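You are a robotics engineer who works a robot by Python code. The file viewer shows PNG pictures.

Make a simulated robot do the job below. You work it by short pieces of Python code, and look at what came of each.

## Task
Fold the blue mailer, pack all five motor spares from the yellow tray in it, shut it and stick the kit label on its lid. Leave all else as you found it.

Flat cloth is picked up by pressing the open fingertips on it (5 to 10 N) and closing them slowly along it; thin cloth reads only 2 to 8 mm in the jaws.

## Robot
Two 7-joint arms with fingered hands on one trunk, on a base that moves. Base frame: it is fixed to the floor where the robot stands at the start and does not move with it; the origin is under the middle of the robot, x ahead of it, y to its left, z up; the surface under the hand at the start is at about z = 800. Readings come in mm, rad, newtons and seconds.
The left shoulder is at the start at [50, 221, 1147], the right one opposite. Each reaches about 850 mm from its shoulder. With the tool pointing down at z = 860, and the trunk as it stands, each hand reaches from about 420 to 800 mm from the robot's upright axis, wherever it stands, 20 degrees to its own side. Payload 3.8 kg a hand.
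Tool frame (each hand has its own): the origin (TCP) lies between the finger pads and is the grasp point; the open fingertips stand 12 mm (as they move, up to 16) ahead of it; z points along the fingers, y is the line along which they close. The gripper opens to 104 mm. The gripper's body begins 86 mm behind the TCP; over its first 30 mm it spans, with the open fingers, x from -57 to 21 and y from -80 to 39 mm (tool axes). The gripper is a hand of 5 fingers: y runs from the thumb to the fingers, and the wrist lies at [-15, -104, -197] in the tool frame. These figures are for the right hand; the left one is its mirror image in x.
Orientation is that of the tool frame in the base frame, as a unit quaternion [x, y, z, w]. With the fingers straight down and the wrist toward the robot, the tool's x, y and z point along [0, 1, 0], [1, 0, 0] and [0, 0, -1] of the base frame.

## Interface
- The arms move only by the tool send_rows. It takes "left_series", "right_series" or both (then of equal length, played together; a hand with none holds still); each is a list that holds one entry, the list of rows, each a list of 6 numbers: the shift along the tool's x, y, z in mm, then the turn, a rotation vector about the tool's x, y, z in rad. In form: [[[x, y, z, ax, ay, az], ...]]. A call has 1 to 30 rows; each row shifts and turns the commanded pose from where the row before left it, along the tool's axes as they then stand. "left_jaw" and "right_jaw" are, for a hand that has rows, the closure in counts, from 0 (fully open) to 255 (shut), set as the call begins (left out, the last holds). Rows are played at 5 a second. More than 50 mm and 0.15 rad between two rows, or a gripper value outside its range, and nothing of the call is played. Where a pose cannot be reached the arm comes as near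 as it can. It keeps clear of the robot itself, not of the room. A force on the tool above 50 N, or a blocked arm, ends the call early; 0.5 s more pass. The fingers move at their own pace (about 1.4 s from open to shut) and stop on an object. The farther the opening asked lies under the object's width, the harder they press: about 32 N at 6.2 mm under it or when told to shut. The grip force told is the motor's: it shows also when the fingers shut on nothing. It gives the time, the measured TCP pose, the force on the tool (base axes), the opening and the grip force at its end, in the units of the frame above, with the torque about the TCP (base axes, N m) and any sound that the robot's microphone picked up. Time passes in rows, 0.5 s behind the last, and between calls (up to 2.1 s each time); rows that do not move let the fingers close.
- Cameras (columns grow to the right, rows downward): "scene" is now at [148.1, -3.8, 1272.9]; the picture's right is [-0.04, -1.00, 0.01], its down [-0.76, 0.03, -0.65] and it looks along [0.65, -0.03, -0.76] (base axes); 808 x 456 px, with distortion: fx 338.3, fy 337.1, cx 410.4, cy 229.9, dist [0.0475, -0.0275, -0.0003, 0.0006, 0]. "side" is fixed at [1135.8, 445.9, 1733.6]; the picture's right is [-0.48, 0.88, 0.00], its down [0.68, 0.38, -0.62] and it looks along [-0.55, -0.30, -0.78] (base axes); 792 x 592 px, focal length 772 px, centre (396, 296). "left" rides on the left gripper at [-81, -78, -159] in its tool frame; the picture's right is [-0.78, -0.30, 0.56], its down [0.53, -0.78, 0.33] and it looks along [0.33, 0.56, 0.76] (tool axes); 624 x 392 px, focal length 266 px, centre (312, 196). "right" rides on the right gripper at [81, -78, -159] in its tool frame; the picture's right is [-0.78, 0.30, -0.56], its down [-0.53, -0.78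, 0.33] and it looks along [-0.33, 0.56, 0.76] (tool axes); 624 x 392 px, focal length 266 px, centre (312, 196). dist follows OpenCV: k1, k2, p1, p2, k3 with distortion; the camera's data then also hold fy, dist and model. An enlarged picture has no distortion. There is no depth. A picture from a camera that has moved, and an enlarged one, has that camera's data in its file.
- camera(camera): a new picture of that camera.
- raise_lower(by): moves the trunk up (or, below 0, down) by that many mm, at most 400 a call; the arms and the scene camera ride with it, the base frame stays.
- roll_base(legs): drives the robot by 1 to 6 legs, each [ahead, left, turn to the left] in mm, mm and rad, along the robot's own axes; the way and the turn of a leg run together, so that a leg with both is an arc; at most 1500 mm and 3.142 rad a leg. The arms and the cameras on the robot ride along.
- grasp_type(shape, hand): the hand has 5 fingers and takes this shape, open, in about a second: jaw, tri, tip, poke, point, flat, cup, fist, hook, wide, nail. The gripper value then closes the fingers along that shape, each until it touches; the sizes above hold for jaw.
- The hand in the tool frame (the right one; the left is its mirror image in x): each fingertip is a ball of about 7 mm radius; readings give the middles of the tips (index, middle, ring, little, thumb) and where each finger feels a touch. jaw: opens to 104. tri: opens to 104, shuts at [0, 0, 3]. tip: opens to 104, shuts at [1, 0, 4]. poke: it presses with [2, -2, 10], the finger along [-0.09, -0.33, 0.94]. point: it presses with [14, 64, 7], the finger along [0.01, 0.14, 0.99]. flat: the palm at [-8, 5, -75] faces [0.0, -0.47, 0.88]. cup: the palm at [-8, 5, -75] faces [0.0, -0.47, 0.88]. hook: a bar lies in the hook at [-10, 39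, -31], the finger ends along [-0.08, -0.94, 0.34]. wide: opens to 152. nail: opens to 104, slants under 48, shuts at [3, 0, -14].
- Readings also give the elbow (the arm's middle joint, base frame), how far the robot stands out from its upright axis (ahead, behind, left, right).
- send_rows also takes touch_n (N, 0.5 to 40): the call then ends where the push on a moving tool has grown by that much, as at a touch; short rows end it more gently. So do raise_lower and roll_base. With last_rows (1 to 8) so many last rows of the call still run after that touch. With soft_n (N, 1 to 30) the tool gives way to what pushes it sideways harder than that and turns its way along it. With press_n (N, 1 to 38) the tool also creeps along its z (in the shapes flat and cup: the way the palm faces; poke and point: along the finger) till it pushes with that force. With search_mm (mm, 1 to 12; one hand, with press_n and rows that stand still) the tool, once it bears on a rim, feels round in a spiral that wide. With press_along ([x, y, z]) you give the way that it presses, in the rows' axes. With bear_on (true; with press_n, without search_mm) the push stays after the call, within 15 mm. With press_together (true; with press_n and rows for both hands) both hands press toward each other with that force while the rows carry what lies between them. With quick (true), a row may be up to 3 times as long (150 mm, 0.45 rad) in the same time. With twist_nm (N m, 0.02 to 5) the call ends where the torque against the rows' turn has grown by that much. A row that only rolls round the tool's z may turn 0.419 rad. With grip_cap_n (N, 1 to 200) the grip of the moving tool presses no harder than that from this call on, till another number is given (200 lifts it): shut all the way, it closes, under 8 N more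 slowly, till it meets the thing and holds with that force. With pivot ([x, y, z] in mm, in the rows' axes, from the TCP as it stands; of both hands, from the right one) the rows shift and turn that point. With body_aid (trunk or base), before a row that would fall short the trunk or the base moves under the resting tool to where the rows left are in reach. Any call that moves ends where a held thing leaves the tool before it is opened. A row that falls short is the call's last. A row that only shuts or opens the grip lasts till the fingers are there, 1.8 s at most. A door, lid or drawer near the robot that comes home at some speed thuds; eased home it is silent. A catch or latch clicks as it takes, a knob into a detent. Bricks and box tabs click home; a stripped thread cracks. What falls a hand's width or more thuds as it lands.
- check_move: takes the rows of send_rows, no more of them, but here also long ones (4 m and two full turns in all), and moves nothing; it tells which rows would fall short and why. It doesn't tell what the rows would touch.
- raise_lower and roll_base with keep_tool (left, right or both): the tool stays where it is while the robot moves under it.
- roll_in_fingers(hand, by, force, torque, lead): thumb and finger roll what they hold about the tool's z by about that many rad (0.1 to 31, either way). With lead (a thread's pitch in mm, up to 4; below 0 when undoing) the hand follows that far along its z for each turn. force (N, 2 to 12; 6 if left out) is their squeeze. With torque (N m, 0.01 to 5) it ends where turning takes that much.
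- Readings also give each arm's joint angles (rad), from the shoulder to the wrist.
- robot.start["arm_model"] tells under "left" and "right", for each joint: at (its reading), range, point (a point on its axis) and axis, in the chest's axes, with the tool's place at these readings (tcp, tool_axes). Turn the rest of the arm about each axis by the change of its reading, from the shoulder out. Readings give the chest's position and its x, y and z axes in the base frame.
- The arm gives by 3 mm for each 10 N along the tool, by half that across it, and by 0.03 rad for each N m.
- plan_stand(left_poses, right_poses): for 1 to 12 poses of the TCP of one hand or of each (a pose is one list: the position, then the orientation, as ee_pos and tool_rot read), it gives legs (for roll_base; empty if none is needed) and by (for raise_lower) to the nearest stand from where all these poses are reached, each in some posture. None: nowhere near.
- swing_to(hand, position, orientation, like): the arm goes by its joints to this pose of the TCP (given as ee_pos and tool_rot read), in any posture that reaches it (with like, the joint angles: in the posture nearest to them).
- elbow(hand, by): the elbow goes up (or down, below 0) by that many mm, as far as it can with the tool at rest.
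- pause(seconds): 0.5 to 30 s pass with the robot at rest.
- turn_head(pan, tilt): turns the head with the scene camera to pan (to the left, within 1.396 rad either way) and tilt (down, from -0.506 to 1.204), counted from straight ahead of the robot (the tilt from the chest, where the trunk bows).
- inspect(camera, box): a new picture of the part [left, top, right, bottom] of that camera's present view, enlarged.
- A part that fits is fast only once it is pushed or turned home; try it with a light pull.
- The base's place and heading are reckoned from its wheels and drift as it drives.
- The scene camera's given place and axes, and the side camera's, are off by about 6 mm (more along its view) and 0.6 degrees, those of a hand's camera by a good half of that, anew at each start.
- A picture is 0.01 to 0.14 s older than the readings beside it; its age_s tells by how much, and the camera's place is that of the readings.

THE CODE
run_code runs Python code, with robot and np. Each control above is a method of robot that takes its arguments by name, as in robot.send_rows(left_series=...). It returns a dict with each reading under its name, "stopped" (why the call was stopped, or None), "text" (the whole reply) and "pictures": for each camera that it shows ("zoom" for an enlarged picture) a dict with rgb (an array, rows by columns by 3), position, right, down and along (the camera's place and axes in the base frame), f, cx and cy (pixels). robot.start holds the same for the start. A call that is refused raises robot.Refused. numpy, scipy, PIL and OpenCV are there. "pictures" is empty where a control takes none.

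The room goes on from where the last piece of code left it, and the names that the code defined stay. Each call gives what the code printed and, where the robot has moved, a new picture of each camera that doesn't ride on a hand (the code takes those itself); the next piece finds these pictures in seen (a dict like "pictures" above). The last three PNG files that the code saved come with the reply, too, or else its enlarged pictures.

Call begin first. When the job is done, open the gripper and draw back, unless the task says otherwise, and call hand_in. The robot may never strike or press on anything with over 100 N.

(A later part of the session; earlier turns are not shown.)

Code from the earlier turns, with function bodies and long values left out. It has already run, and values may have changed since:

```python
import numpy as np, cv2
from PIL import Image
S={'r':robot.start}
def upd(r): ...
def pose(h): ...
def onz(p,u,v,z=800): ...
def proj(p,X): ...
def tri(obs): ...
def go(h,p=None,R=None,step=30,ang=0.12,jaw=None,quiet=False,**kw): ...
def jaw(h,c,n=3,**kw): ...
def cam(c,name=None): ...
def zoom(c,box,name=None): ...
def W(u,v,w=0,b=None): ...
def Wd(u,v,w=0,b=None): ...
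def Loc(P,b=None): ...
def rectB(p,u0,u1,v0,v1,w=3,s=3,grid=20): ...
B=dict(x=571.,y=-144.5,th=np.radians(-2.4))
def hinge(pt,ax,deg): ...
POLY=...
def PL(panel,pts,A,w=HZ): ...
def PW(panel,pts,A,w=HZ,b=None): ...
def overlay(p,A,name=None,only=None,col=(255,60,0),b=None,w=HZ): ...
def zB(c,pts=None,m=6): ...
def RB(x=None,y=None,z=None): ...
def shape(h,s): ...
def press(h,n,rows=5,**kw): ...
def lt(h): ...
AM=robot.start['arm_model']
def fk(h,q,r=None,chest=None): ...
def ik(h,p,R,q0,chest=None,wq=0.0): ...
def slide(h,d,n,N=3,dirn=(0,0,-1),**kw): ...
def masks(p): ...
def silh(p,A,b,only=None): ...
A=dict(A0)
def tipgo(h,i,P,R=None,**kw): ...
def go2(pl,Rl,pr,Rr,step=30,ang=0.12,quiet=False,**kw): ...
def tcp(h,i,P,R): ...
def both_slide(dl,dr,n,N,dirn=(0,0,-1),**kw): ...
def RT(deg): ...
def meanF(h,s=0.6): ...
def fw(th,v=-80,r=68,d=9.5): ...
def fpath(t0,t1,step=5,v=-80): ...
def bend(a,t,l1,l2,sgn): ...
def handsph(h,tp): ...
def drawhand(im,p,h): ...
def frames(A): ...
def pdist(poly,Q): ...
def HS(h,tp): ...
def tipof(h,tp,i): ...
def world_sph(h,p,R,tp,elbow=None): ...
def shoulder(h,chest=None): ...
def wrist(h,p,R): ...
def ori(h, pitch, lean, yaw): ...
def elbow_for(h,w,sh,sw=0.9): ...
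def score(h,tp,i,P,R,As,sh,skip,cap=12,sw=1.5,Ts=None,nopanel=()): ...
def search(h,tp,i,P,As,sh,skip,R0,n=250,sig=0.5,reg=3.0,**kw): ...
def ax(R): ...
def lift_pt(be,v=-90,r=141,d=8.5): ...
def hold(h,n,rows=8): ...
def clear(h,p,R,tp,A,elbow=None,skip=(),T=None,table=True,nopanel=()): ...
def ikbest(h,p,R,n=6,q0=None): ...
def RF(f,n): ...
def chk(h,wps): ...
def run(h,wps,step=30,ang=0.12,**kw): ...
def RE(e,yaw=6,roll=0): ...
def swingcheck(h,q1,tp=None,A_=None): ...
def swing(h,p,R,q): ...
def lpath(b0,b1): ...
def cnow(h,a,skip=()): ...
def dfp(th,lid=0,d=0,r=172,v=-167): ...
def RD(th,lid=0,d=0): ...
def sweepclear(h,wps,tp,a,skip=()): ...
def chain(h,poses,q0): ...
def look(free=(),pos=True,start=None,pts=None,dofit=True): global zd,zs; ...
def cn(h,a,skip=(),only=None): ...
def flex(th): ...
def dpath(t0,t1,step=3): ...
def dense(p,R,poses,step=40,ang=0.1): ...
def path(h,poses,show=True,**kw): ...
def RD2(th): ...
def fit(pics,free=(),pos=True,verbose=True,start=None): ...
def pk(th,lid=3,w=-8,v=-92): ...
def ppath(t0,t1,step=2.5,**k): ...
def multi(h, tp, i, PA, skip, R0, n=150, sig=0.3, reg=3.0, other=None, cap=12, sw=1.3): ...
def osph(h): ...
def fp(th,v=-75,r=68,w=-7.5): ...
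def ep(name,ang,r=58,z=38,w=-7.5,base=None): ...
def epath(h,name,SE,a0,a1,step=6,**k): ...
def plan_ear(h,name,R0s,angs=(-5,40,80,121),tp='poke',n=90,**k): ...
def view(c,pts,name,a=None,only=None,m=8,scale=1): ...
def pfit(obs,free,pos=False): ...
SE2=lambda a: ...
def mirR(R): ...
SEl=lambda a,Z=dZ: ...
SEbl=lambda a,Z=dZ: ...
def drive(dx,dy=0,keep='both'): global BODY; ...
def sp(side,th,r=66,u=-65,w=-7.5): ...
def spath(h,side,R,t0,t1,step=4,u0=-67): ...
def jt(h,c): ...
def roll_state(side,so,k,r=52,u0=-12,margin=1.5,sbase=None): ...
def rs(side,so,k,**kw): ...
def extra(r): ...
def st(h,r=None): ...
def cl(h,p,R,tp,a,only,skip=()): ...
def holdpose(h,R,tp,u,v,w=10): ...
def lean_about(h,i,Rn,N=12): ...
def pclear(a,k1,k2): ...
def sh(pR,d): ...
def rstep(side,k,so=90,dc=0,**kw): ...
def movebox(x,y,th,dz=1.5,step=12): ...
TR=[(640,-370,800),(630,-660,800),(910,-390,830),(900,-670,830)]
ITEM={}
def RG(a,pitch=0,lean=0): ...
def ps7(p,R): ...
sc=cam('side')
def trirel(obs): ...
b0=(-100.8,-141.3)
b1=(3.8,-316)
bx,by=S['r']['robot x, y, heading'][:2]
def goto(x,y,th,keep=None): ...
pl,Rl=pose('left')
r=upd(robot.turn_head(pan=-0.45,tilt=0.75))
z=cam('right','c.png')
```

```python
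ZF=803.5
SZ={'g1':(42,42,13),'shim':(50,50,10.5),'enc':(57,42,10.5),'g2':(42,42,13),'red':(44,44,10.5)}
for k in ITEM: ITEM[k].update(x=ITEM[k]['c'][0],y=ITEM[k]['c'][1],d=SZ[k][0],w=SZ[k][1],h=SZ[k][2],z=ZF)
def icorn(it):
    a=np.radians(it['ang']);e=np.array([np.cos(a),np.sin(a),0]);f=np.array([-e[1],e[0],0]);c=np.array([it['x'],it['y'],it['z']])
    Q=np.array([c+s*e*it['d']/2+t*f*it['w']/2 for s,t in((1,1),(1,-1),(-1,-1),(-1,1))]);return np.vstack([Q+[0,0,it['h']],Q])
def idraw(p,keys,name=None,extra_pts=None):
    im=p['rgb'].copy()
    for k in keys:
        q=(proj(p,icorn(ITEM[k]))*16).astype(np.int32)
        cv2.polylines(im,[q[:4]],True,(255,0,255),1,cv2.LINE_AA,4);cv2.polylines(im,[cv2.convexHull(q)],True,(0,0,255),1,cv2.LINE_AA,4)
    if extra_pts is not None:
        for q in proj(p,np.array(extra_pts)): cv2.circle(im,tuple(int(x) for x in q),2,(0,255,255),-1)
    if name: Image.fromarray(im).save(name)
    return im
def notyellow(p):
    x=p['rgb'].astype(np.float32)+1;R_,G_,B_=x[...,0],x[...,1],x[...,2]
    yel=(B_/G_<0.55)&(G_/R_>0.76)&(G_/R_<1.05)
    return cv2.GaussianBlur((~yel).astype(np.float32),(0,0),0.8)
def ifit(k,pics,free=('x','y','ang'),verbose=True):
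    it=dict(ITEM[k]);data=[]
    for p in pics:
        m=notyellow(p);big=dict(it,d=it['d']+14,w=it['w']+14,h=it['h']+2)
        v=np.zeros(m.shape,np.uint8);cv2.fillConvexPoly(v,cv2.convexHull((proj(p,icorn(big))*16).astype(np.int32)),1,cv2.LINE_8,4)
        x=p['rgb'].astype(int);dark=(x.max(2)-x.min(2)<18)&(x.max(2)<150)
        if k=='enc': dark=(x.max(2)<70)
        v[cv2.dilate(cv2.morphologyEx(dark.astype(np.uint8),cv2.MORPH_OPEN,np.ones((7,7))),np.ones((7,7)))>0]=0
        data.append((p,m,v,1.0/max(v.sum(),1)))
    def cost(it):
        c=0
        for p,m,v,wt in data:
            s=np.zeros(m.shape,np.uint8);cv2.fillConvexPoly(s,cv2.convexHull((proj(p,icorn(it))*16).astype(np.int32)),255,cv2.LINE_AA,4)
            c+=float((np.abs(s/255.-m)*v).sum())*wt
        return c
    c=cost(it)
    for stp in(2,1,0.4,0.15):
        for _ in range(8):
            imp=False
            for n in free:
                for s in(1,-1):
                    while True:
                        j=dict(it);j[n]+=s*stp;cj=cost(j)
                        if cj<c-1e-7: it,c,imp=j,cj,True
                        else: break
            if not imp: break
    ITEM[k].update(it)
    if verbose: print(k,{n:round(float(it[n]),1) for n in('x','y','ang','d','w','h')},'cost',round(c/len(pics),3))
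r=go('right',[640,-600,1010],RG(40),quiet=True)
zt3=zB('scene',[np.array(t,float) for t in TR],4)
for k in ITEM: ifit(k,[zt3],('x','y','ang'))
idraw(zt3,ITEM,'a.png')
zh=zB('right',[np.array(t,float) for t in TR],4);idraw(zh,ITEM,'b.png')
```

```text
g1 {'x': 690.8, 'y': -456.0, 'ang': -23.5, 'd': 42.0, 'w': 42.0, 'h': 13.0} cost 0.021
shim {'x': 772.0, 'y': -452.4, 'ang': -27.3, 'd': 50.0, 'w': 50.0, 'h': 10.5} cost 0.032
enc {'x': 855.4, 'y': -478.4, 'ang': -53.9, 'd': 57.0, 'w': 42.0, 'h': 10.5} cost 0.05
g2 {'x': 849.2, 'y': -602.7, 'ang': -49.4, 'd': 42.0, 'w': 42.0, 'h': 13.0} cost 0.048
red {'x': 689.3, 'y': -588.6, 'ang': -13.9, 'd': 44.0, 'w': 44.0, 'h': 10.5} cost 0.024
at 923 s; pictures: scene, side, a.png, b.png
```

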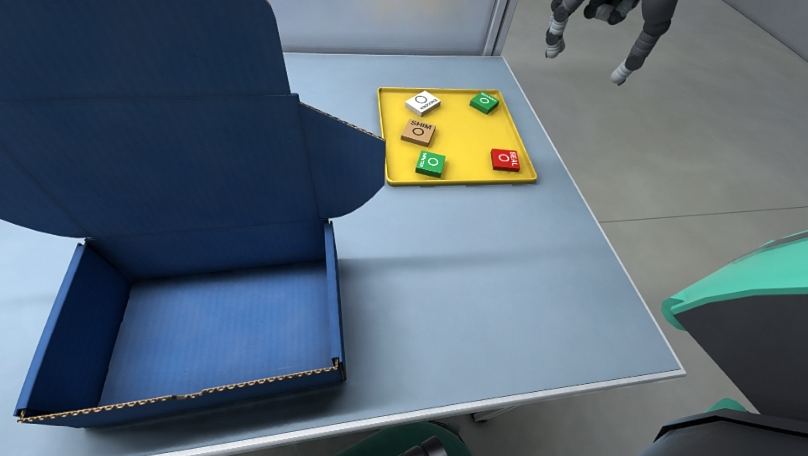

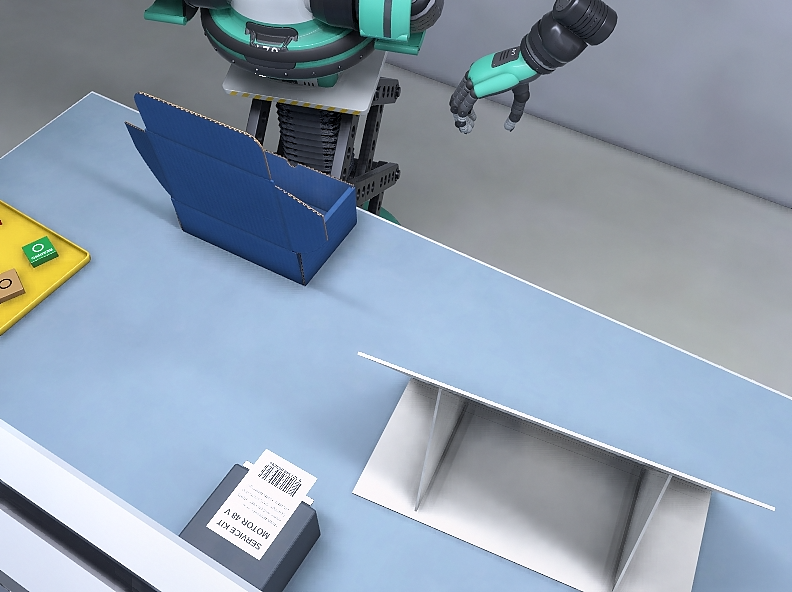

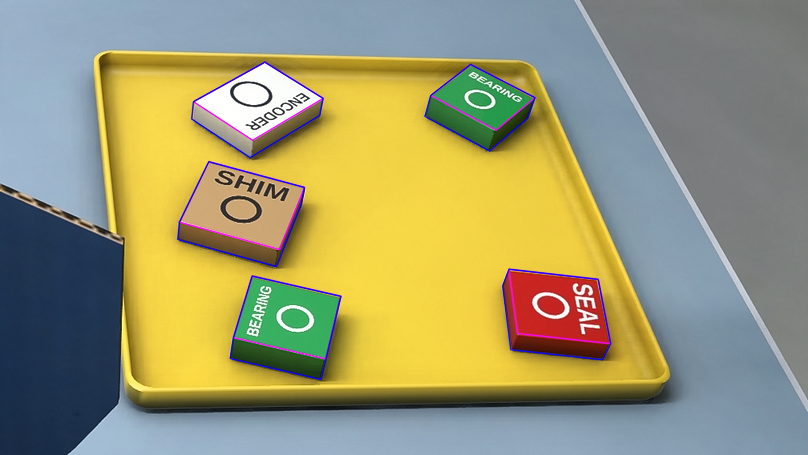

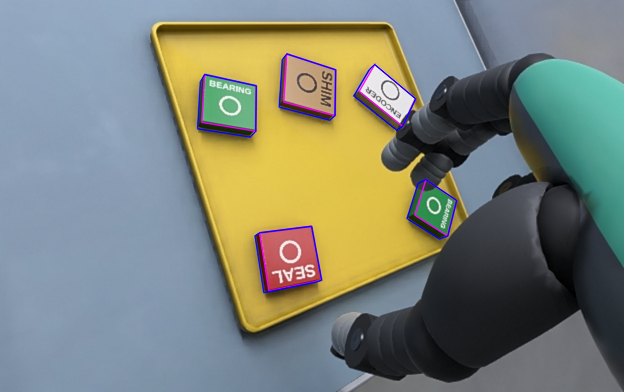

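```python
for a_,b_ in [((97,54),(390,24)),((131,387),(154,26)),((668,380),(247,333))]: print(tri([(zt3,*a_),(zh,*b_)]))
ZR=814
RIM={'near':[(160,385),(640,382)],'right':[(539,72),(664,362)],'far':[(120,53),(510,62)],'left':[(96,70),(128,365)]}
RL={k:np.array([onz(zt3,*q,ZR)[:2] for q in v]) for k,v in RIM.items()};print({k:v.round().tolist() for k,v in RL.items()})
def rimd(P):
    o=[]
    for k,(a,b) in RL.items():
        e=(b-a)/np.linalg.norm(b-a);n=np.array([-e[1],e[0]]);n*=np.sign((np.array([770,-510])-a)@n);o.append((P-a)@n-1.5)
    return min(o)
def itd(P,it):
    a=np.radians(it['ang']);e=np.array([np.cos(a),np.sin(a)]);f=np.array([-e[1],e[0]]);d=P-[it['x'],it['y']]
    return np.hypot(max(abs(d@e)-it['d']/2,0),max(abs(d@f)-it['w']/2,0))
def gplan(k,others,gap=4,offs=(0,-4,4,-7,7)):
    it=ITEM[k];out=[]
    for j in range(4):
        a=(it['ang']+90*j+180)%360-180;wd=it['d'] if j%2==0 else it['w'];R=RG(a)
        if not -70<a<130: continue
        for off in offs:
            c=np.array([it['x'],it['y'],0])+R.apply([off,0,0]);hy=wd/2+7+gap
            T=[(c+R.apply(t))[:2] for t in([8,hy,0],[-9,hy,0],[0,-hy,0])]
            cl_=[min([rimd(P)]+[itd(P,ITEM[o]) for o in others if o!=k])-7.5 for P in T]
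            out.append((round(min(cl_),1),round(a),off,round(wd),round(np.linalg.norm(wrist('right',c+[0,0,815],R)-shoulder('right')))))
    return sorted(out,reverse=True)
for k in ITEM: print(k,[tuple(float(x) for x in g) for g in gplan(k,ITEM)[:7]])
```

```text
(array([ 904.06289772, -398.90827717,  811.67645339]), array([0.5, 0.5]))
(array([ 659.41478786, -379.88318647,  811.28053237]), array([0.1, 0.1]))
(array([ 637.88814266, -624.5767428 ,  812.79520709]), array([0.7, 0.7]))
{'near': [[657.0, -392.0], [638.0, -609.0]], 'right': [[874.0, -646.0], [649.0, -626.0]], 'far': [[900.0, -411.0], [884.0, -631.0]], 'left': [[885.0, -396.0], [670.0, -380.0]]}
g1 [(24.2, 67.0, -4.0, 42.0, 419.0), (24.1, 67.0, -7.0, 42.0, 421.0), (20.4, 67.0, 0.0, 42.0, 415.0), (16.6, 67.0, 4.0, 42.0, 411.0), (13.7, 67.0, 7.0, 42.0, 408.0), (2.3, -23.0, 7.0, 42.0, 354.0), (1.4, -23.0, 4.0, 42.0, 352.0)]
shim [(22.1, 63.0, -7.0, 50.0, 494.0), (21.0, 63.0, -4.0, 50.0, 491.0), (19.4, 63.0, 0.0, 50.0, 488.0), (17.8, 63.0, 4.0, 50.0, 484.0), (16.7, 63.0, 7.0, 50.0, 481.0), (9.6, -27.0, -7.0, 50.0, 428.0), (8.7, -27.0, 7.0, 50.0, 436.0)]
enc [(10.3, 126.0, 7.0, 57.0, 672.0), (8.0, 126.0, 4.0, 57.0, 674.0), (5.0, 126.0, 0.0, 57.0, 677.0), (4.9, 36.0, 7.0, 42.0, 525.0), (4.2, -54.0, -7.0, 57.0, 535.0), (2.9, 36.0, 4.0, 42.0, 527.0), (1.9, 126.0, -4.0, 57.0, 680.0)]
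g2 [(3.4, 41.0, 7.0, 42.0, 549.0), (1.3, 41.0, 4.0, 42.0, 551.0), (-0.2, -49.0, -4.0, 42.0, 516.0), (-0.7, -49.0, 0.0, 42.0, 519.0), (-1.6, 41.0, 0.0, 42.0, 555.0), (-2.3, -49.0, -7.0, 42.0, 514.0), (-3.6, -49.0, 4.0, 42.0, 522.0)]
red [(9.1, -14.0, 7.0, 44.0, 342.0), (8.6, -14.0, 4.0, 44.0, 342.0), (8.0, -14.0, 0.0, 44.0, 342.0), (7.4, -14.0, -4.0, 44.0, 342.0), (7.0, -14.0, -7.0, 44.0, 341.0), (0.3, 76.0, 7.0, 44.0, 458.0), (-0.1, 76.0, 4.0, 44.0, 461.0)]
at 923 s; pictures: none, as the robot has not moved
```

```python
ZR=812;RL={k:np.array([onz(zt3,*q,ZR)[:2] for q in v]) for k,v in RIM.items()}
def ttip(hy): return np.array([[7.8,hy,4.2],[-9,hy,4.3],[-25.3,-7.2,-56],[-37,-9.3,-61],[0,-hy,3.5]])
PLACE={'g1':(29,62,0),'enc':(29,5,0),'g2':(29,-50,0),'shim':(-24,42,90),'red':(-24,-38,90)}
for k,(u,v,a) in PLACE.items():
    R=RG(a+np.degrees(B['th']));hy=(25 if k=='shim' else 21)+7+5
    print(k,[min(cl('right',W(u,v,w),R,ttip(hy),A,[n]) for w in (15,40,70,100,125)) for n in('b','lid','f','ir','il','dr','tr')])
def cnt(hy): return int(round((59.4-hy)/0.202))
def gpose(k,a0,off,z):
    it=ITEM[k];a=min(((it['ang']+90*j+180)%360-180 for j in range(4)),key=lambda t:abs(t-a0));R=RG(a)
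    return np.array([it['x'],it['y'],z])+R.apply([off,0,0]),R
def hover(k,a0,off,wd,dz=45,gap=5,via=None):
    p,R=gpose(k,a0,off,ZF+11.5+dz);wps=(via or [])+[(p+[0,0,30],R),(p,R)]
    if not chk('right',wps+[(p-[0,0,dz],R)]): return
    path('right',wps,show=False,right_jaw=cnt(wd/2+7+gap),grip_cap_n=10);icheck(k,a0,off)
def icheck(k,a0,off,dofit=True):
    z=zB('right',icorn(dict(ITEM[k],d=110,w=110)),2);o=dict(ITEM[k])
    if dofit: ifit(k,[z]);print('shift',round(ITEM[k]['x']-o['x'],1),round(ITEM[k]['y']-o['y'],1))
    p,R=gpose(k,a0,off,ZF+11.5);T=p+R.apply(np.array(S['r']['right_fingertips'])[[0,1,4]]);T[:,2]=ZF
    print('tip room',[round(min([rimd(P[:2])]+[itd(P[:2],ITEM[q]) for q in ITEM if q!=k])-7.5,1) for P in T],'to item',[round(itd(P[:2],ITEM[k])-7.5,1) for P in T])
    idraw(z,[k],'a.png',T)
hover('g1',67,-1,42)
```

```text
g1 [(-10.2, 'b', 'f1'), (-10.7, 'lid', 'f1'), (52.1, 'f', 'th'), (32.0, 'ir', 'arm'), (30.7, 'il', 'f0'), (5.0, 'dr', 'arm'), (31.5, 'tr', 'arm')]
enc [(-10.2, 'b', 'f1'), (-10.7, 'lid', 'f1'), (52.1, 'f', 'th'), (45.9, 'ir', 'arm'), (76.6, 'il', 'cam'), (22.0, 'dr', 'arm'), (44.4, 'tr', 'arm')]
g2 [(-10.2, 'b', 'f1'), (-10.7, 'lid', 'f1'), (52.1, 'f', 'th'), (10.4, 'ir', 'f3'), (103.9, 'il', 'cam'), (30.5, 'dr', 'f3'), (10.5, 'tr', 'f3')]
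shim [(49.8, 'b', 'f3'), (49.5, 'lid', 'f3'), (34.6, 'f', 'f0'), (76.4, 'ir', 'arm'), (4.9, 'il', 'f1'), (20.5, 'dr', 'arm'), (74.3, 'tr', 'arm')]
red [(49.8, 'b', 'f3'), (49.5, 'lid', 'f3'), (34.6, 'f', 'f0'), (19.7, 'ir', 'th'), (86.8, 'il', 'f1'), (42.3, 'dr', 'wrist'), (20.9, 'tr', 'th')]
every row is in reach
g1 {'x': 690.8, 'y': -456.6, 'ang': -24.5, 'd': 42.0, 'w': 42.0, 'h': 13.0} cost 0.022
shift 0.0 -0.6
tip room [np.float64(32.9), np.float64(29.1), np.float64(19.1)] to item [np.float64(3.4), np.float64(3.6), np.float64(5.2)]
at 925 s; pictures: scene, side, a.png
```

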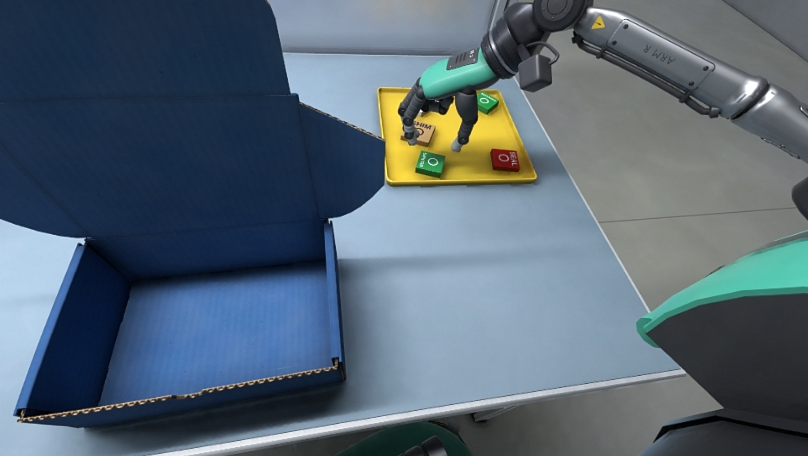

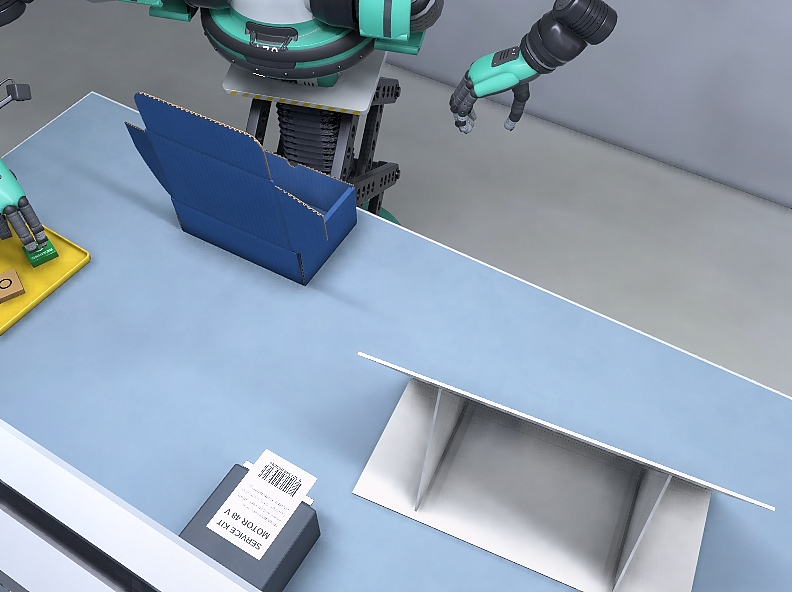

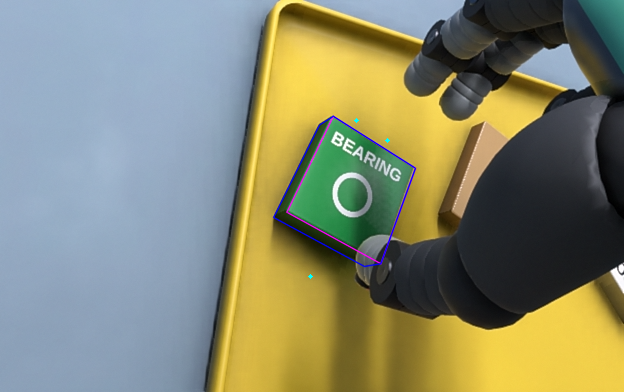

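```python
PLACE={'g1':(16,60,0),'enc':(16,4,0),'g2':(16,-50,0),'shim':(-33,38,90),'red':(-31,-36,90)}
HELD={}
def pick(k,a0,off,cap=10):
    p,R=gpose(k,a0,off,ZF+11.5)
    r=go('right',p+[0,0,16],R,step=15,quiet=True)
    q,_=pose('right');print('xy err',(q-p)[:2].round(1))
    r=go('right',p+[0,0,-3],R,step=4,quiet=True,touch_n=2.5)
    q,_=pose('right');print('down at',(q-p).round(1),r['stopped'],r['right_wrist_force'],r.get('right_touch'))
    if q[2]-p[2]>3.5: print('landed high');return False
    r=go('right',q+[0,0,1.0],R,quiet=True)
    r=jaw('right',255,5,grip_cap_n=cap);print('grip',r['right_width'],r['right_grasp_force'],r['right_wrist_force'],r.get('right_touch'))
    q,_=pose('right');HELD[k]=q[2]-ZF
    if r['right_width']<30: return False
    r=go('right',q+[0,0,12],R,step=6,quiet=True);r=go('right',q+[0,0,70],R,step=20,quiet=True);print('lifted',r['right_width'],r['right_grasp_force'],r['stopped']);extra(r)
    zoom('right',[200,110,440,330],'a.png');return True
pick('g1',67,-1)
```

```text
xy err [ 0.2 -0.4]
down at [1.1 0.  0.2] stopped in row 5 (right hand): the force on the tool changed by as much as was asked; the commanded pose now lies on the row's line, as far along as the tool got [-0.2, 0.0, 1.4] [None, [-13.1, 31.0, 12.2], None, None, [4.7, -38.1, 12.5]]
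grip 37.2 10.1 [-1.0, -0.3, 0.3] [[8.3, 21.3, 3.7], [-9.2, 20.6, 4.2], None, None, [0.3, -20.7, 3.0]]
lifted 37.0 9.8 None
at 931 s; pictures: scene, side, a.png
```

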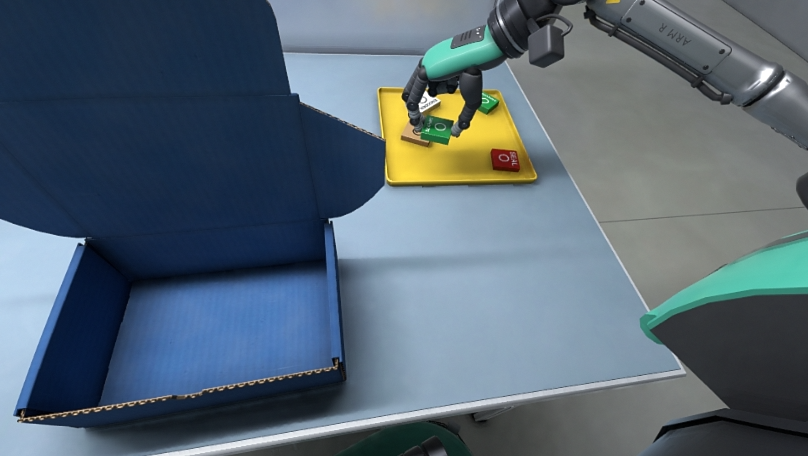

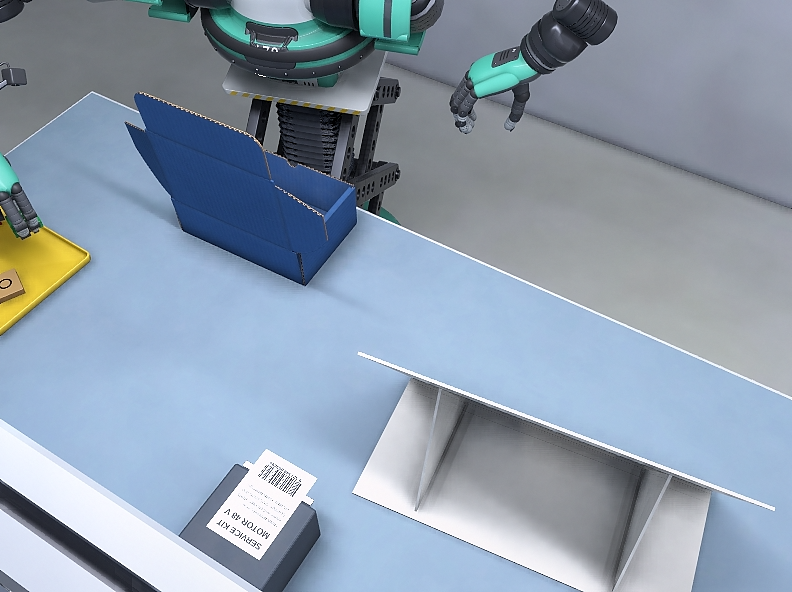

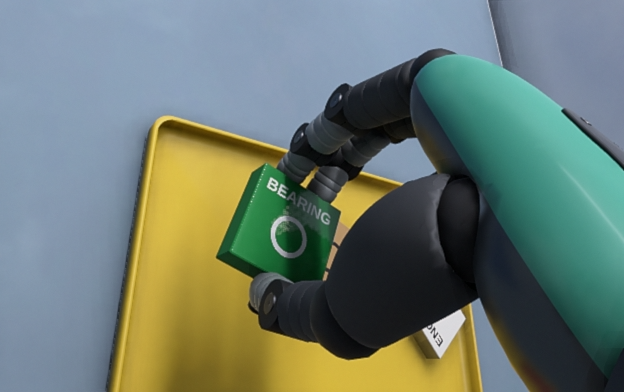

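```python
def carry(k):
    r=path('right',[(np.array([655,-510,925.]),RG(65))],show=False)
    goto(-40,-316,0.26);r=upd(robot.turn_head(pan=-0.05,tilt=0.75))
    z=zB('scene',np.vstack([PW(n,POLY[n],A) for n in POLY]),8);fit([z],[],True);overlay(z,A,'b.png')
    u,v,a=PLACE[k];R=RG(a+np.degrees(B['th']))
    wps=[(np.array([440,-410,925.]),RG(70)),(W(-25,-60,125),RG(70)),(W(min(u,0)-10,v,122),R),(W(u,v,105),R),(W(u,v,40),R)]
    print(sweepclear('right',wps,S['r']['right_fingertips'],A))
    if chk('right',wps+[(W(u,v,14),R)]):
        r=path('right',wps,show=False);st('right');return True
carry('g1');zoom('right',[150,60,480,350],'a.png');print(S['r']['right_joint angles'])
```

```text
base [-43.6, -316.0, 0.258] None
B=(463.0,-170.6,-0.23 deg) {'f': 87.0, 'b': 87.5, 'efl': 90.0, 'efr': 90.0, 'ebl': 90.0, 'ebr': 90.0, 'sl': 90.0, 'sr': 90.0, 'tl': 90.0, 'tr': 90.0, 'il': 90.0, 'ir': 90.0, 'lid': -3.1, 'dr': 15.6} cost 1085
(1.7, 'b', 'f1', [16.0, 60.0, 40.0])
right hand would fall short: row 6, 7, 8, 9, 10, 11, 12 (row 6: joint 5, 6, 7 at its end (1 is at the shoulder); short by 3.0 mm and 0.035 rad; another posture of the arm reaches the last pose; with body_aid the robot looks for a place from which the rows are in reach)
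[0.965, 1.632, -0.642, 2.012, -1.169, 1.073, 2.609]
at 935 s; pictures: scene, side, b.png, a.png
```

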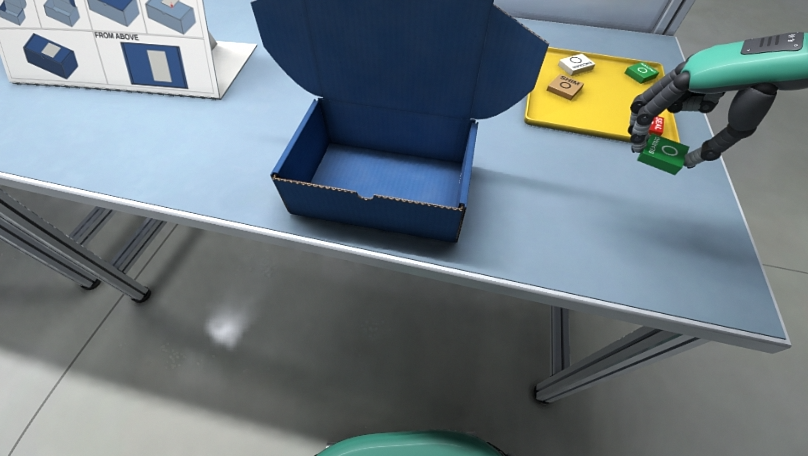

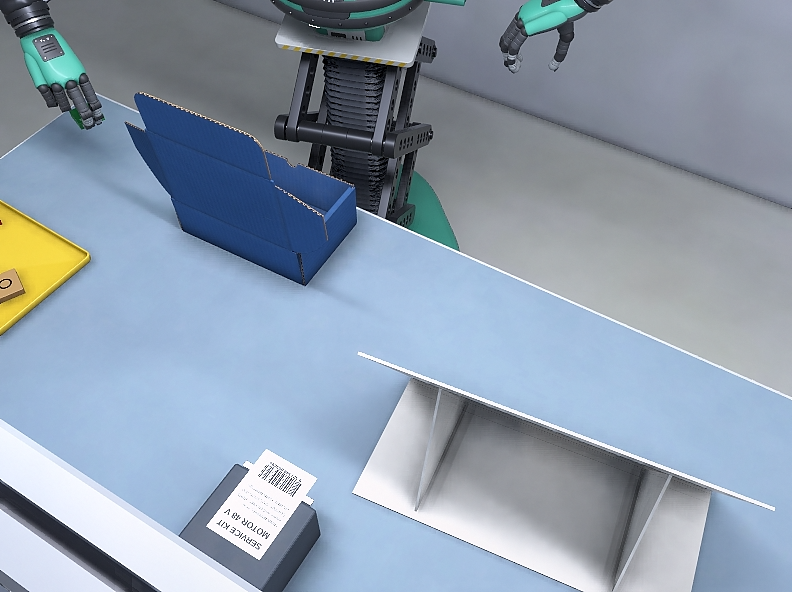

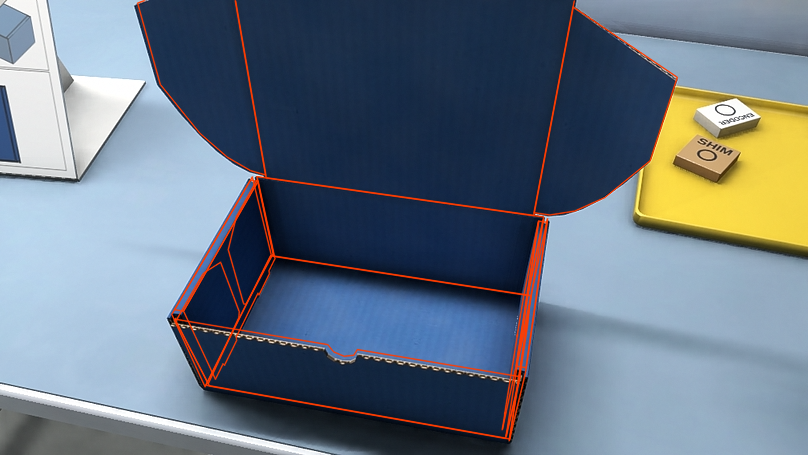

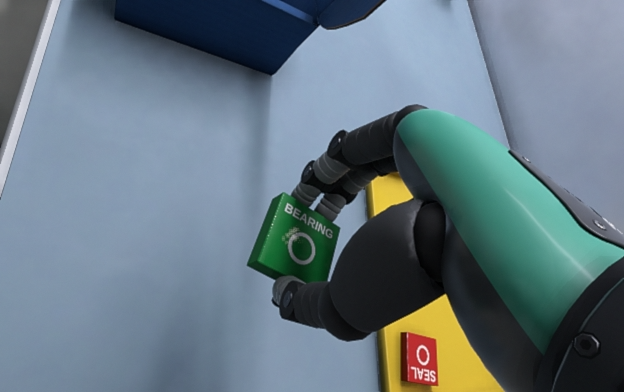

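```python
print(AM['right']['range'])
p,R=pose('right')
for nm,P,RR in [('now',p,R),('via',W(-25,-60,125),RG(70)),('pl0 hi',W(16,60,105),RG(0)),('pl0',W(16,60,15),RG(0)),('pl0r',W(16,-50,15),RG(0)),('pl45',W(0,50,15),RG(45)),('pl90',W(-33,38,15),RG(90))]:
    print(nm);[print('   ',s[0],float(s[1]),s[2]) for s in ikbest('right',P,RR,8)[:6]]
```

```text
[[-1.15192, 2.96706], [-0.40143, 2.56563], [-2.56563, 2.56563], [0.03491, 2.51327], [-2.86234, 2.86234], [-2.00713, 2.00713], [-3.00197, 3.00197]]
now
    [0.27, 2.09, -0.21, 2.01, -0.64, 0.73, 2.28] 0.48 [172.0, -753.0, 1218.0]
    [1.15, 1.62, -0.82, 2.01, 1.95, -1.09, -0.52] 0.5 [178.0, -788.0, 1090.0]
    [0.77, 1.65, -0.45, 2.01, 1.99, -1.05, -0.54] 0.5 [176.0, -788.0, 1101.0]
    [1.44, 1.61, -1.09, 2.01, 1.94, -1.1, -0.52] 0.5 [178.0, -788.0, 1085.0]
    [1.11, 1.62, -0.77, 2.01, 1.96, -1.08, -0.52] 0.5 [177.0, -788.0, 1090.0]
    [0.96, 1.63, -0.63, 2.01, 1.97, -1.07, -0.53] 0.5 [177.0, -788.0, 1094.0]
via
    [0.88, 0.16, -0.34, 2.03, -2.37, 1.91, 2.99] 0.01 [286.0, -494.0, 865.0]
    [1.9, 0.87, -1.55, 2.03, -1.61, 1.0, -2.9] 0.11 [340.0, -653.0, 1100.0]
    [2.78, 0.48, -2.56, 2.03, -0.7, 0.35, 2.94] 0.01 [278.0, -583.0, 1287.0]
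    [1.39, 0.76, -0.99, 2.03, 1.3, -1.32, 0.19] 0.48 [341.0, -631.0, 1002.0]
    [1.36, 0.75, -0.96, 2.03, 1.29, -1.34, 0.18] 0.48 [340.0, -629.0, 996.0]
    [1.78, 0.86, -1.42, 2.03, 1.48, -1.07, 0.24] 0.48 [342.0, -652.0, 1079.0]
pl0 hi
    [2.03, 0.16, -1.75, 1.56, 1.16, -1.5, 1.7] 0.51 [366.0, -453.0, 1141.0]
    [0.96, -0.35, -0.59, 1.56, 2.76, 1.92, -2.4] 0.05 [246.0, -347.0, 895.0]
    [1.95, 0.17, -1.67, 1.56, 1.08, -1.56, 1.67] 0.45 [370.0, -454.0, 1120.0]
    [2.1, 0.14, -1.83, 1.56, -1.91, 1.43, -1.41] 0.54 [360.0, -449.0, 1160.0]
    [1.85, 0.17, -1.56, 1.56, 0.98, -1.64, 1.63] 0.37 [373.0, -455.0, 1094.0]
    [2.0, 0.16, -1.72, 1.56, 1.13, -1.52, 1.69] 0.49 [367.0, -453.0, 1134.0]
pl0
    [1.84, 0.14, -1.8, 1.55, 0.97, -1.44, 1.77] 0.54 [371.0, -447.0, 1083.0]
    [1.77, 0.16, -1.73, 1.55, 0.9, -1.49, 1.73] 0.51 [372.0, -451.0, 1065.0]
    [0.77, -0.3, -0.63, 1.54, 2.72, 1.74, -2.34] 0.1 [216.0, -369.0, 857.0]
    [1.71, 0.16, -1.67, 1.55, 0.85, -1.53, 1.7] 0.48 [371.0, -453.0, 1051.0]
    [1.26, 0.09, -1.17, 1.55, 0.34, -1.76, 1.36] 0.25 [334.0, -444.0, 938.0]
    [1.78, 0.15, -1.74, 1.55, 0.91, -1.49, 1.74] 0.52 [372.0, -450.0, 1068.0]
pl0r
    [1.86, 0.52, -1.83, 1.92, 0.9, -1.44, 1.78] 0.56 [374.0, -556.0, 1087.0]
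    [1.97, 0.48, -1.94, 1.92, -2.18, 1.37, -1.3] 0.59 [373.0, -548.0, 1116.0]
    [0.62, -0.05, -0.55, 1.92, -0.31, -1.82, 0.67] 0.19 [209.0, -445.0, 820.0]
    [1.8, 0.53, -1.77, 1.92, 0.86, -1.48, 1.75] 0.53 [374.0, -559.0, 1074.0]
    [1.74, 0.54, -1.71, 1.92, 0.83, -1.51, 1.72] 0.49 [373.0, -562.0, 1060.0]
    [0.54, -0.2, -0.46, 1.92, 2.68, 1.76, -2.61] 0.18 [177.0, -412.0, 817.0]
pl45
    [1.42, 0.41, -1.35, 1.75, 0.79, -1.23, 0.81] 0.76 [361.0, -531.0, 982.0]
    [1.23, 0.35, -1.14, 1.75, 0.67, -1.34, 0.67] 0.67 [341.0, -520.0, 936.0]
    [1.27, 0.37, -1.18, 1.75, 0.7, -1.31, 0.7] 0.69 [347.0, -523.0, 946.0]
    [1.2, 0.34, -1.1, 1.75, 0.65, -1.36, 0.65] 0.65 [338.0, -518.0, 929.0]
    [1.14, 0.31, -1.04, 1.75, 0.6, -1.39, 0.6] 0.62 [329.0, -512.0, 915.0]
pl90
    [0.92, 0.18, -0.68, 1.69, -2.22, 1.5, 2.72] 0.28 [291.0, -491.0, 870.0]
    [1.58, 0.52, -1.51, 1.69, 1.49, -0.91, -0.18] 0.82 [369.0, -557.0, 1024.0]
    [1.19, 0.4, -1.03, 1.69, 1.2, -1.24, -0.27] 0.77 [338.0, -538.0, 932.0]
    [1.39, 0.49, -1.28, 1.69, 1.35, -1.07, -0.21] 0.82 [358.0, -553.0, 979.0]
    [0.92, 0.18, -0.68, 1.69, -2.23, 1.51, 2.72] 0.28 [290.0, -490.0, 869.0]
at 935 s; pictures: none, as the robot has not moved
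```

```python
pt=np.array([470,-540,960.]);Rt=RG(65)
sol=[s for s in ikbest('right',pt,Rt,8) if s[0][5]<0];q1=np.array(min(sol,key=lambda s:abs(s[0][0]-1.2))[0]);print(q1)
for x in swingcheck('right',q1): print(x)
```

```text
[ 1.36  1.7  -0.94  2.    2.06 -1.18 -0.59]
([482.0, -509.0, 923.0], (107.1, 'dr', 'f1'))
([496.0, -454.0, 972.0], (62.5, 'dr', 'f1'))
([522.0, -426.0, 1033.0], (59.5, 'dr', 't0'))
([558.0, -428.0, 1088.0], (105.5, 'dr', 't4'))
([598.0, -455.0, 1120.0], (153.4, 'dr', 't4'))
([630.0, -496.0, 1122.0], (195.5, 'dr', 'th'))
([644.0, -536.0, 1094.0], (205.4, 'dr', 'cam'))
([633.0, -561.0, 1047.0], (206.9, 'dr', 'cam'))
([596.0, -567.0, 1000.0], (180.0, 'table', 't4'))
([538.0, -556.0, 967.0], (153.0, 'table', 't4'))
([469.0, -537.0, 959.0], (138.0, 'dr', 'f1'))
at 935 s; pictures: none, as the robot has not moved
```

```python
r=swing('right',pt,Rt,q1);st('right')
def tobox(k):
    u,v,a=PLACE[k];R=RG(a+np.degrees(B['th']))
    wps=[(np.array([440,-410,925.]),RG(70)),(W(-25,-60,125),RG(70)),(W(min(u,0)-10,v,122),R),(W(min(u,8),v,100),R),(W(min(u,14),v,40),R)]
    print(sweepclear('right',wps,S['r']['right_fingertips'],A))
    if chk('right',wps+[(W(u,v,14),R)]):
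        r=path('right',wps,show=False);st('right');return True
tobox('g1');zoom('right',[150,60,480,350],'a.png');print(S['r']['right_joint angles'])
```

```text
refused it found no way there; nothing moved
right [  20.4 -336.6  123.2] F [-0.4, -1.4, -0.5] w 37.6 g 10.2 [0, 1, 4]  []
(3.7, 'b', 'f1', [14.0, 60.0, 40.0])
right hand would fall short: row 6, 7, 8, 9, 10, 11, 12 (row 6: joint 5, 6, 7 at its end (1 is at the shoulder); short by 3.0 mm and 0.035 rad; another posture of the arm reaches the last pose; with body_aid the robot looks for a place from which the rows are in reach)
[0.965, 1.632, -0.642, 2.012, -1.169, 1.073, 2.609]
at 935 s; pictures: scene, side, a.png
```

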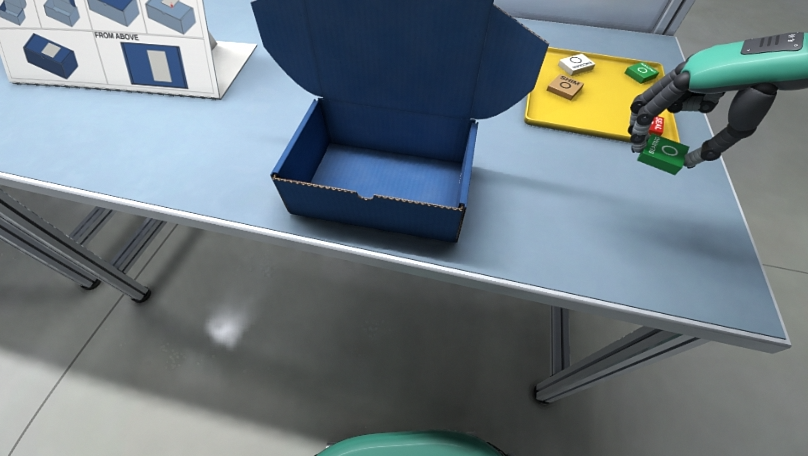

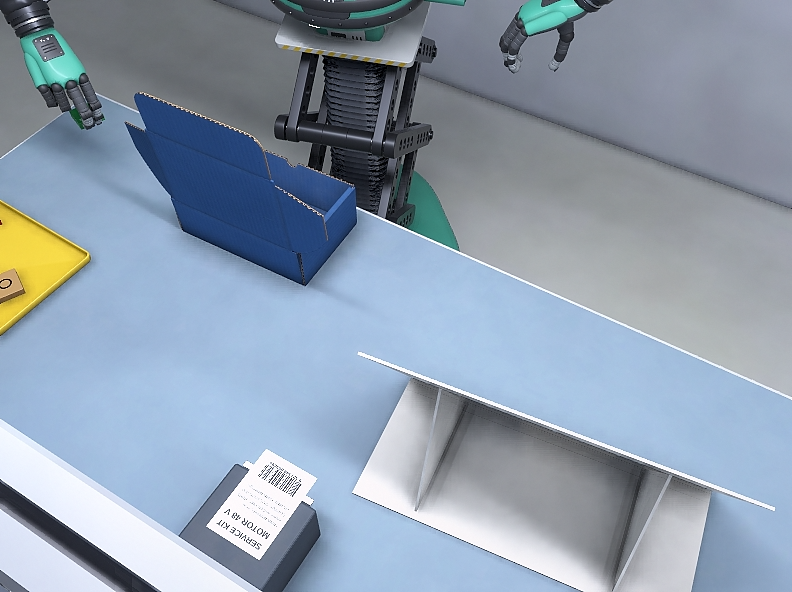

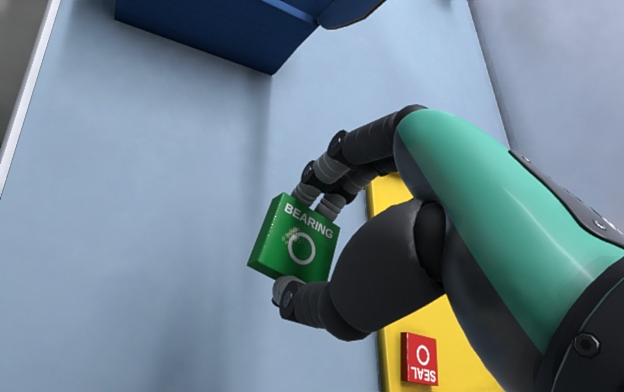

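```python
def swing3(h,q1,ss=(0.33,0.67,1.0),final=None):
    q0=np.array(S['r'][h+'_joint angles'])
    for s in ss:
        q=q0+(np.array(q1)-q0)*s;P,R,_=fk(h,q)
        if s==1 and final: P,R=final
        r=swing(h,P,R,q)
        if r is None: return False
    return True
if swing3('right',q1,final=(pt,Rt)):
    st('right');tobox('g1');zoom('right',[150,60,480,350],'a.png');print(S['r']['right_joint angles'])
```

```text
t=936.9 stop=None
 right p=[571.6, -433.7, 1100.6] q=[0.212, 0.858, 0.4, 0.24] F=[-0.2, 0.6, -1.4] w=36.4 g=10.4
[1.122, 1.655, -0.764, 2.004, -0.11, 0.339, 1.56]
refused it found no way there; nothing moved
at 937 s; pictures: scene, side
```

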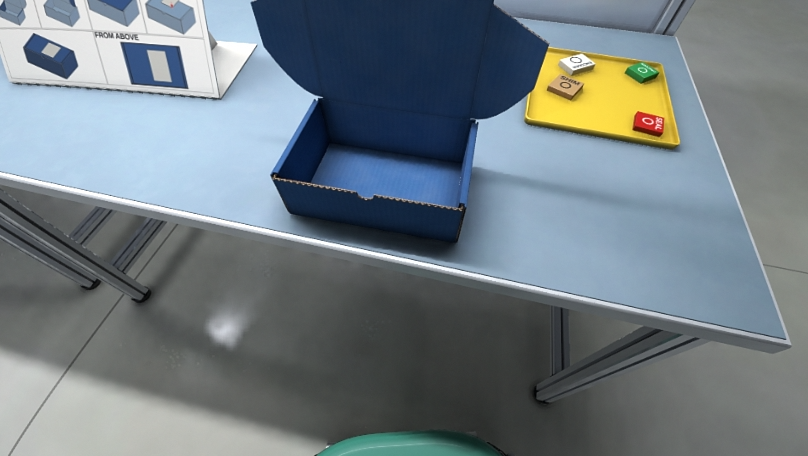

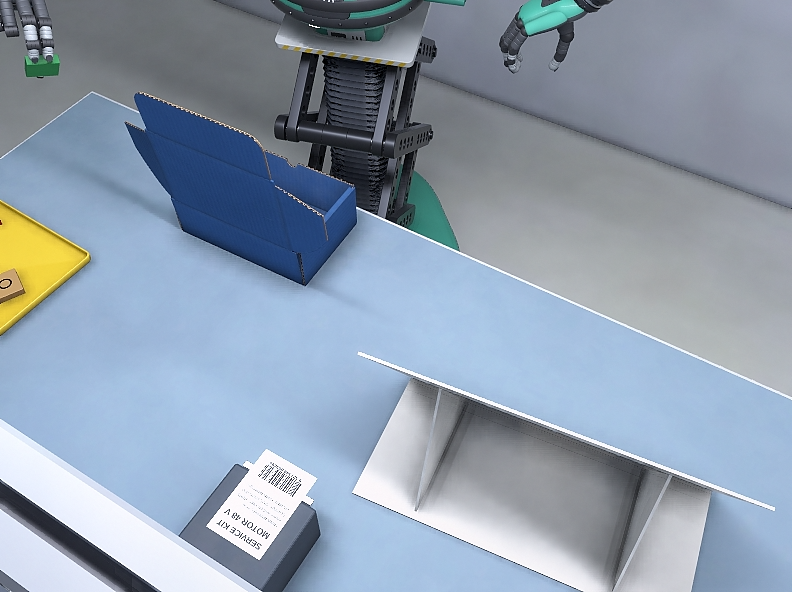

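```python
q0=np.array(S['r']['right_joint angles']);print(q0,q1)
u,v,a=PLACE['g1'];R0_=RG(0)
tail=[(pt,Rt),(np.array([440,-410,925.]),RG(70)),(W(-25,-60,125),RG(70)),(W(-10,v,122),R0_),(W(u,v,14),R0_)]
chk('right',tail)
mid=[fk('right',q0+(q1-q0)*s)[:2] for s in (0.15,0.3,0.5,0.75)]
chk('right',mid+tail)
for x in swingcheck('right',q1): print(x)
```

```text
[ 1.122  1.655 -0.764  2.004 -0.11   0.339  1.56 ] [ 1.36  1.7  -0.94  2.    2.06 -1.18 -0.59]
right hand would fall short: row 9, 10, 11, 12, 13, 14 (row 9: joint 3, 7 at its end (1 is at the shoulder); short by 24.0 mm and 0.279 rad; another posture of the arm reaches the last pose; with body_aid the robot looks for a place from which the rows are in reach)
every row is in reach
([570.0, -435.0, 1101.0], (119.8, 'dr', 't4'))
([597.0, -455.0, 1121.0], (152.4, 'dr', 't4'))
([620.0, -482.0, 1127.0], (182.5, 'dr', 't4'))
([637.0, -510.0, 1118.0], (204.8, 'dr', 'th'))
([645.0, -536.0, 1096.0], (206.5, 'dr', 'cam'))
([641.0, -555.0, 1066.0], (206.3, 'dr', 'cam'))
([625.0, -566.0, 1033.0], (207.9, 'table', 't4'))
([597.0, -567.0, 1001.0], (180.7, 'table', 't4'))
([560.0, -561.0, 976.0], (160.1, 'table', 't4'))
([517.0, -550.0, 961.0], (148.6, 'table', 't4'))
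([469.0, -537.0, 958.0], (138.4, 'dr', 'f1'))
at 937 s; pictures: scene, side
```

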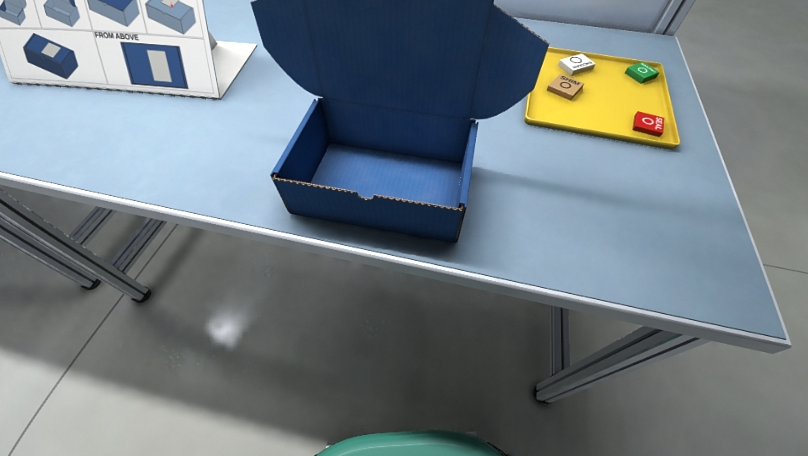

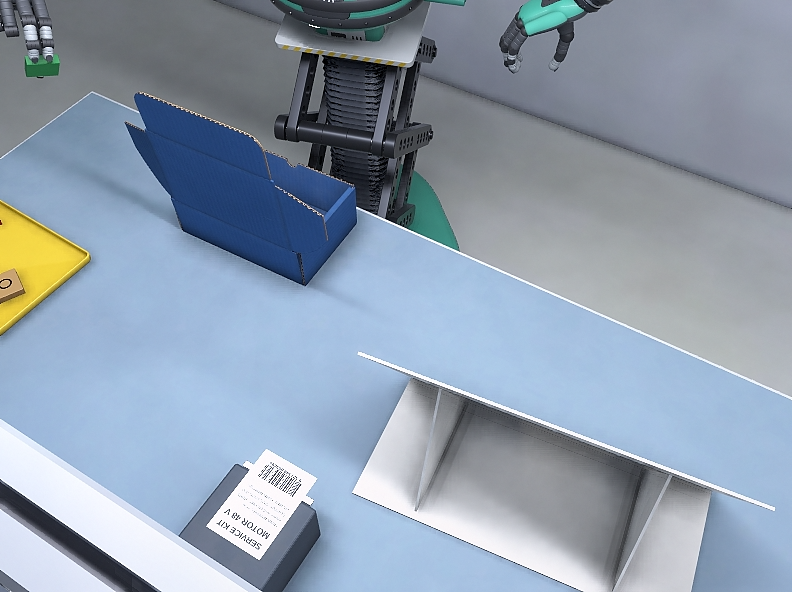

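```python
mid=[fk('right',q0+(q1-q0)*s)[:2] for s in (0.08,0.15,0.22,0.3,0.4,0.5,0.62,0.75,0.88)]
r=path('right',mid+[(pt,Rt)],show=False);st('right');print(r['right_joint angles'])
tobox('g1');zoom('right',[150,60,480,350],'a.png');print(S['r']['right_joint angles'])
```

```text
right [   9.  -370.5  161.3] F [-0.2, 0.5, -0.5] w 35.9 g 10.4 [0, 1, 4]  []
[0.314, 2.438, -0.4, 2.005, -0.07, 0.763, 1.817]
(4.0, 'b', 'f1', [14.0, 60.0, 40.0])
right hand would fall short: row 6, 7, 8, 9, 10, 11, 12 (row 6: joint 5, 6, 7 at its end (1 is at the shoulder); short by 4.0 mm and 0.035 rad; another posture of the arm reaches the last pose; with body_aid the robot looks for a place from which the rows are in reach)
[0.314, 2.438, -0.4, 2.005, -0.07, 0.763, 1.817]
at 941 s; pictures: scene, side, a.png
```

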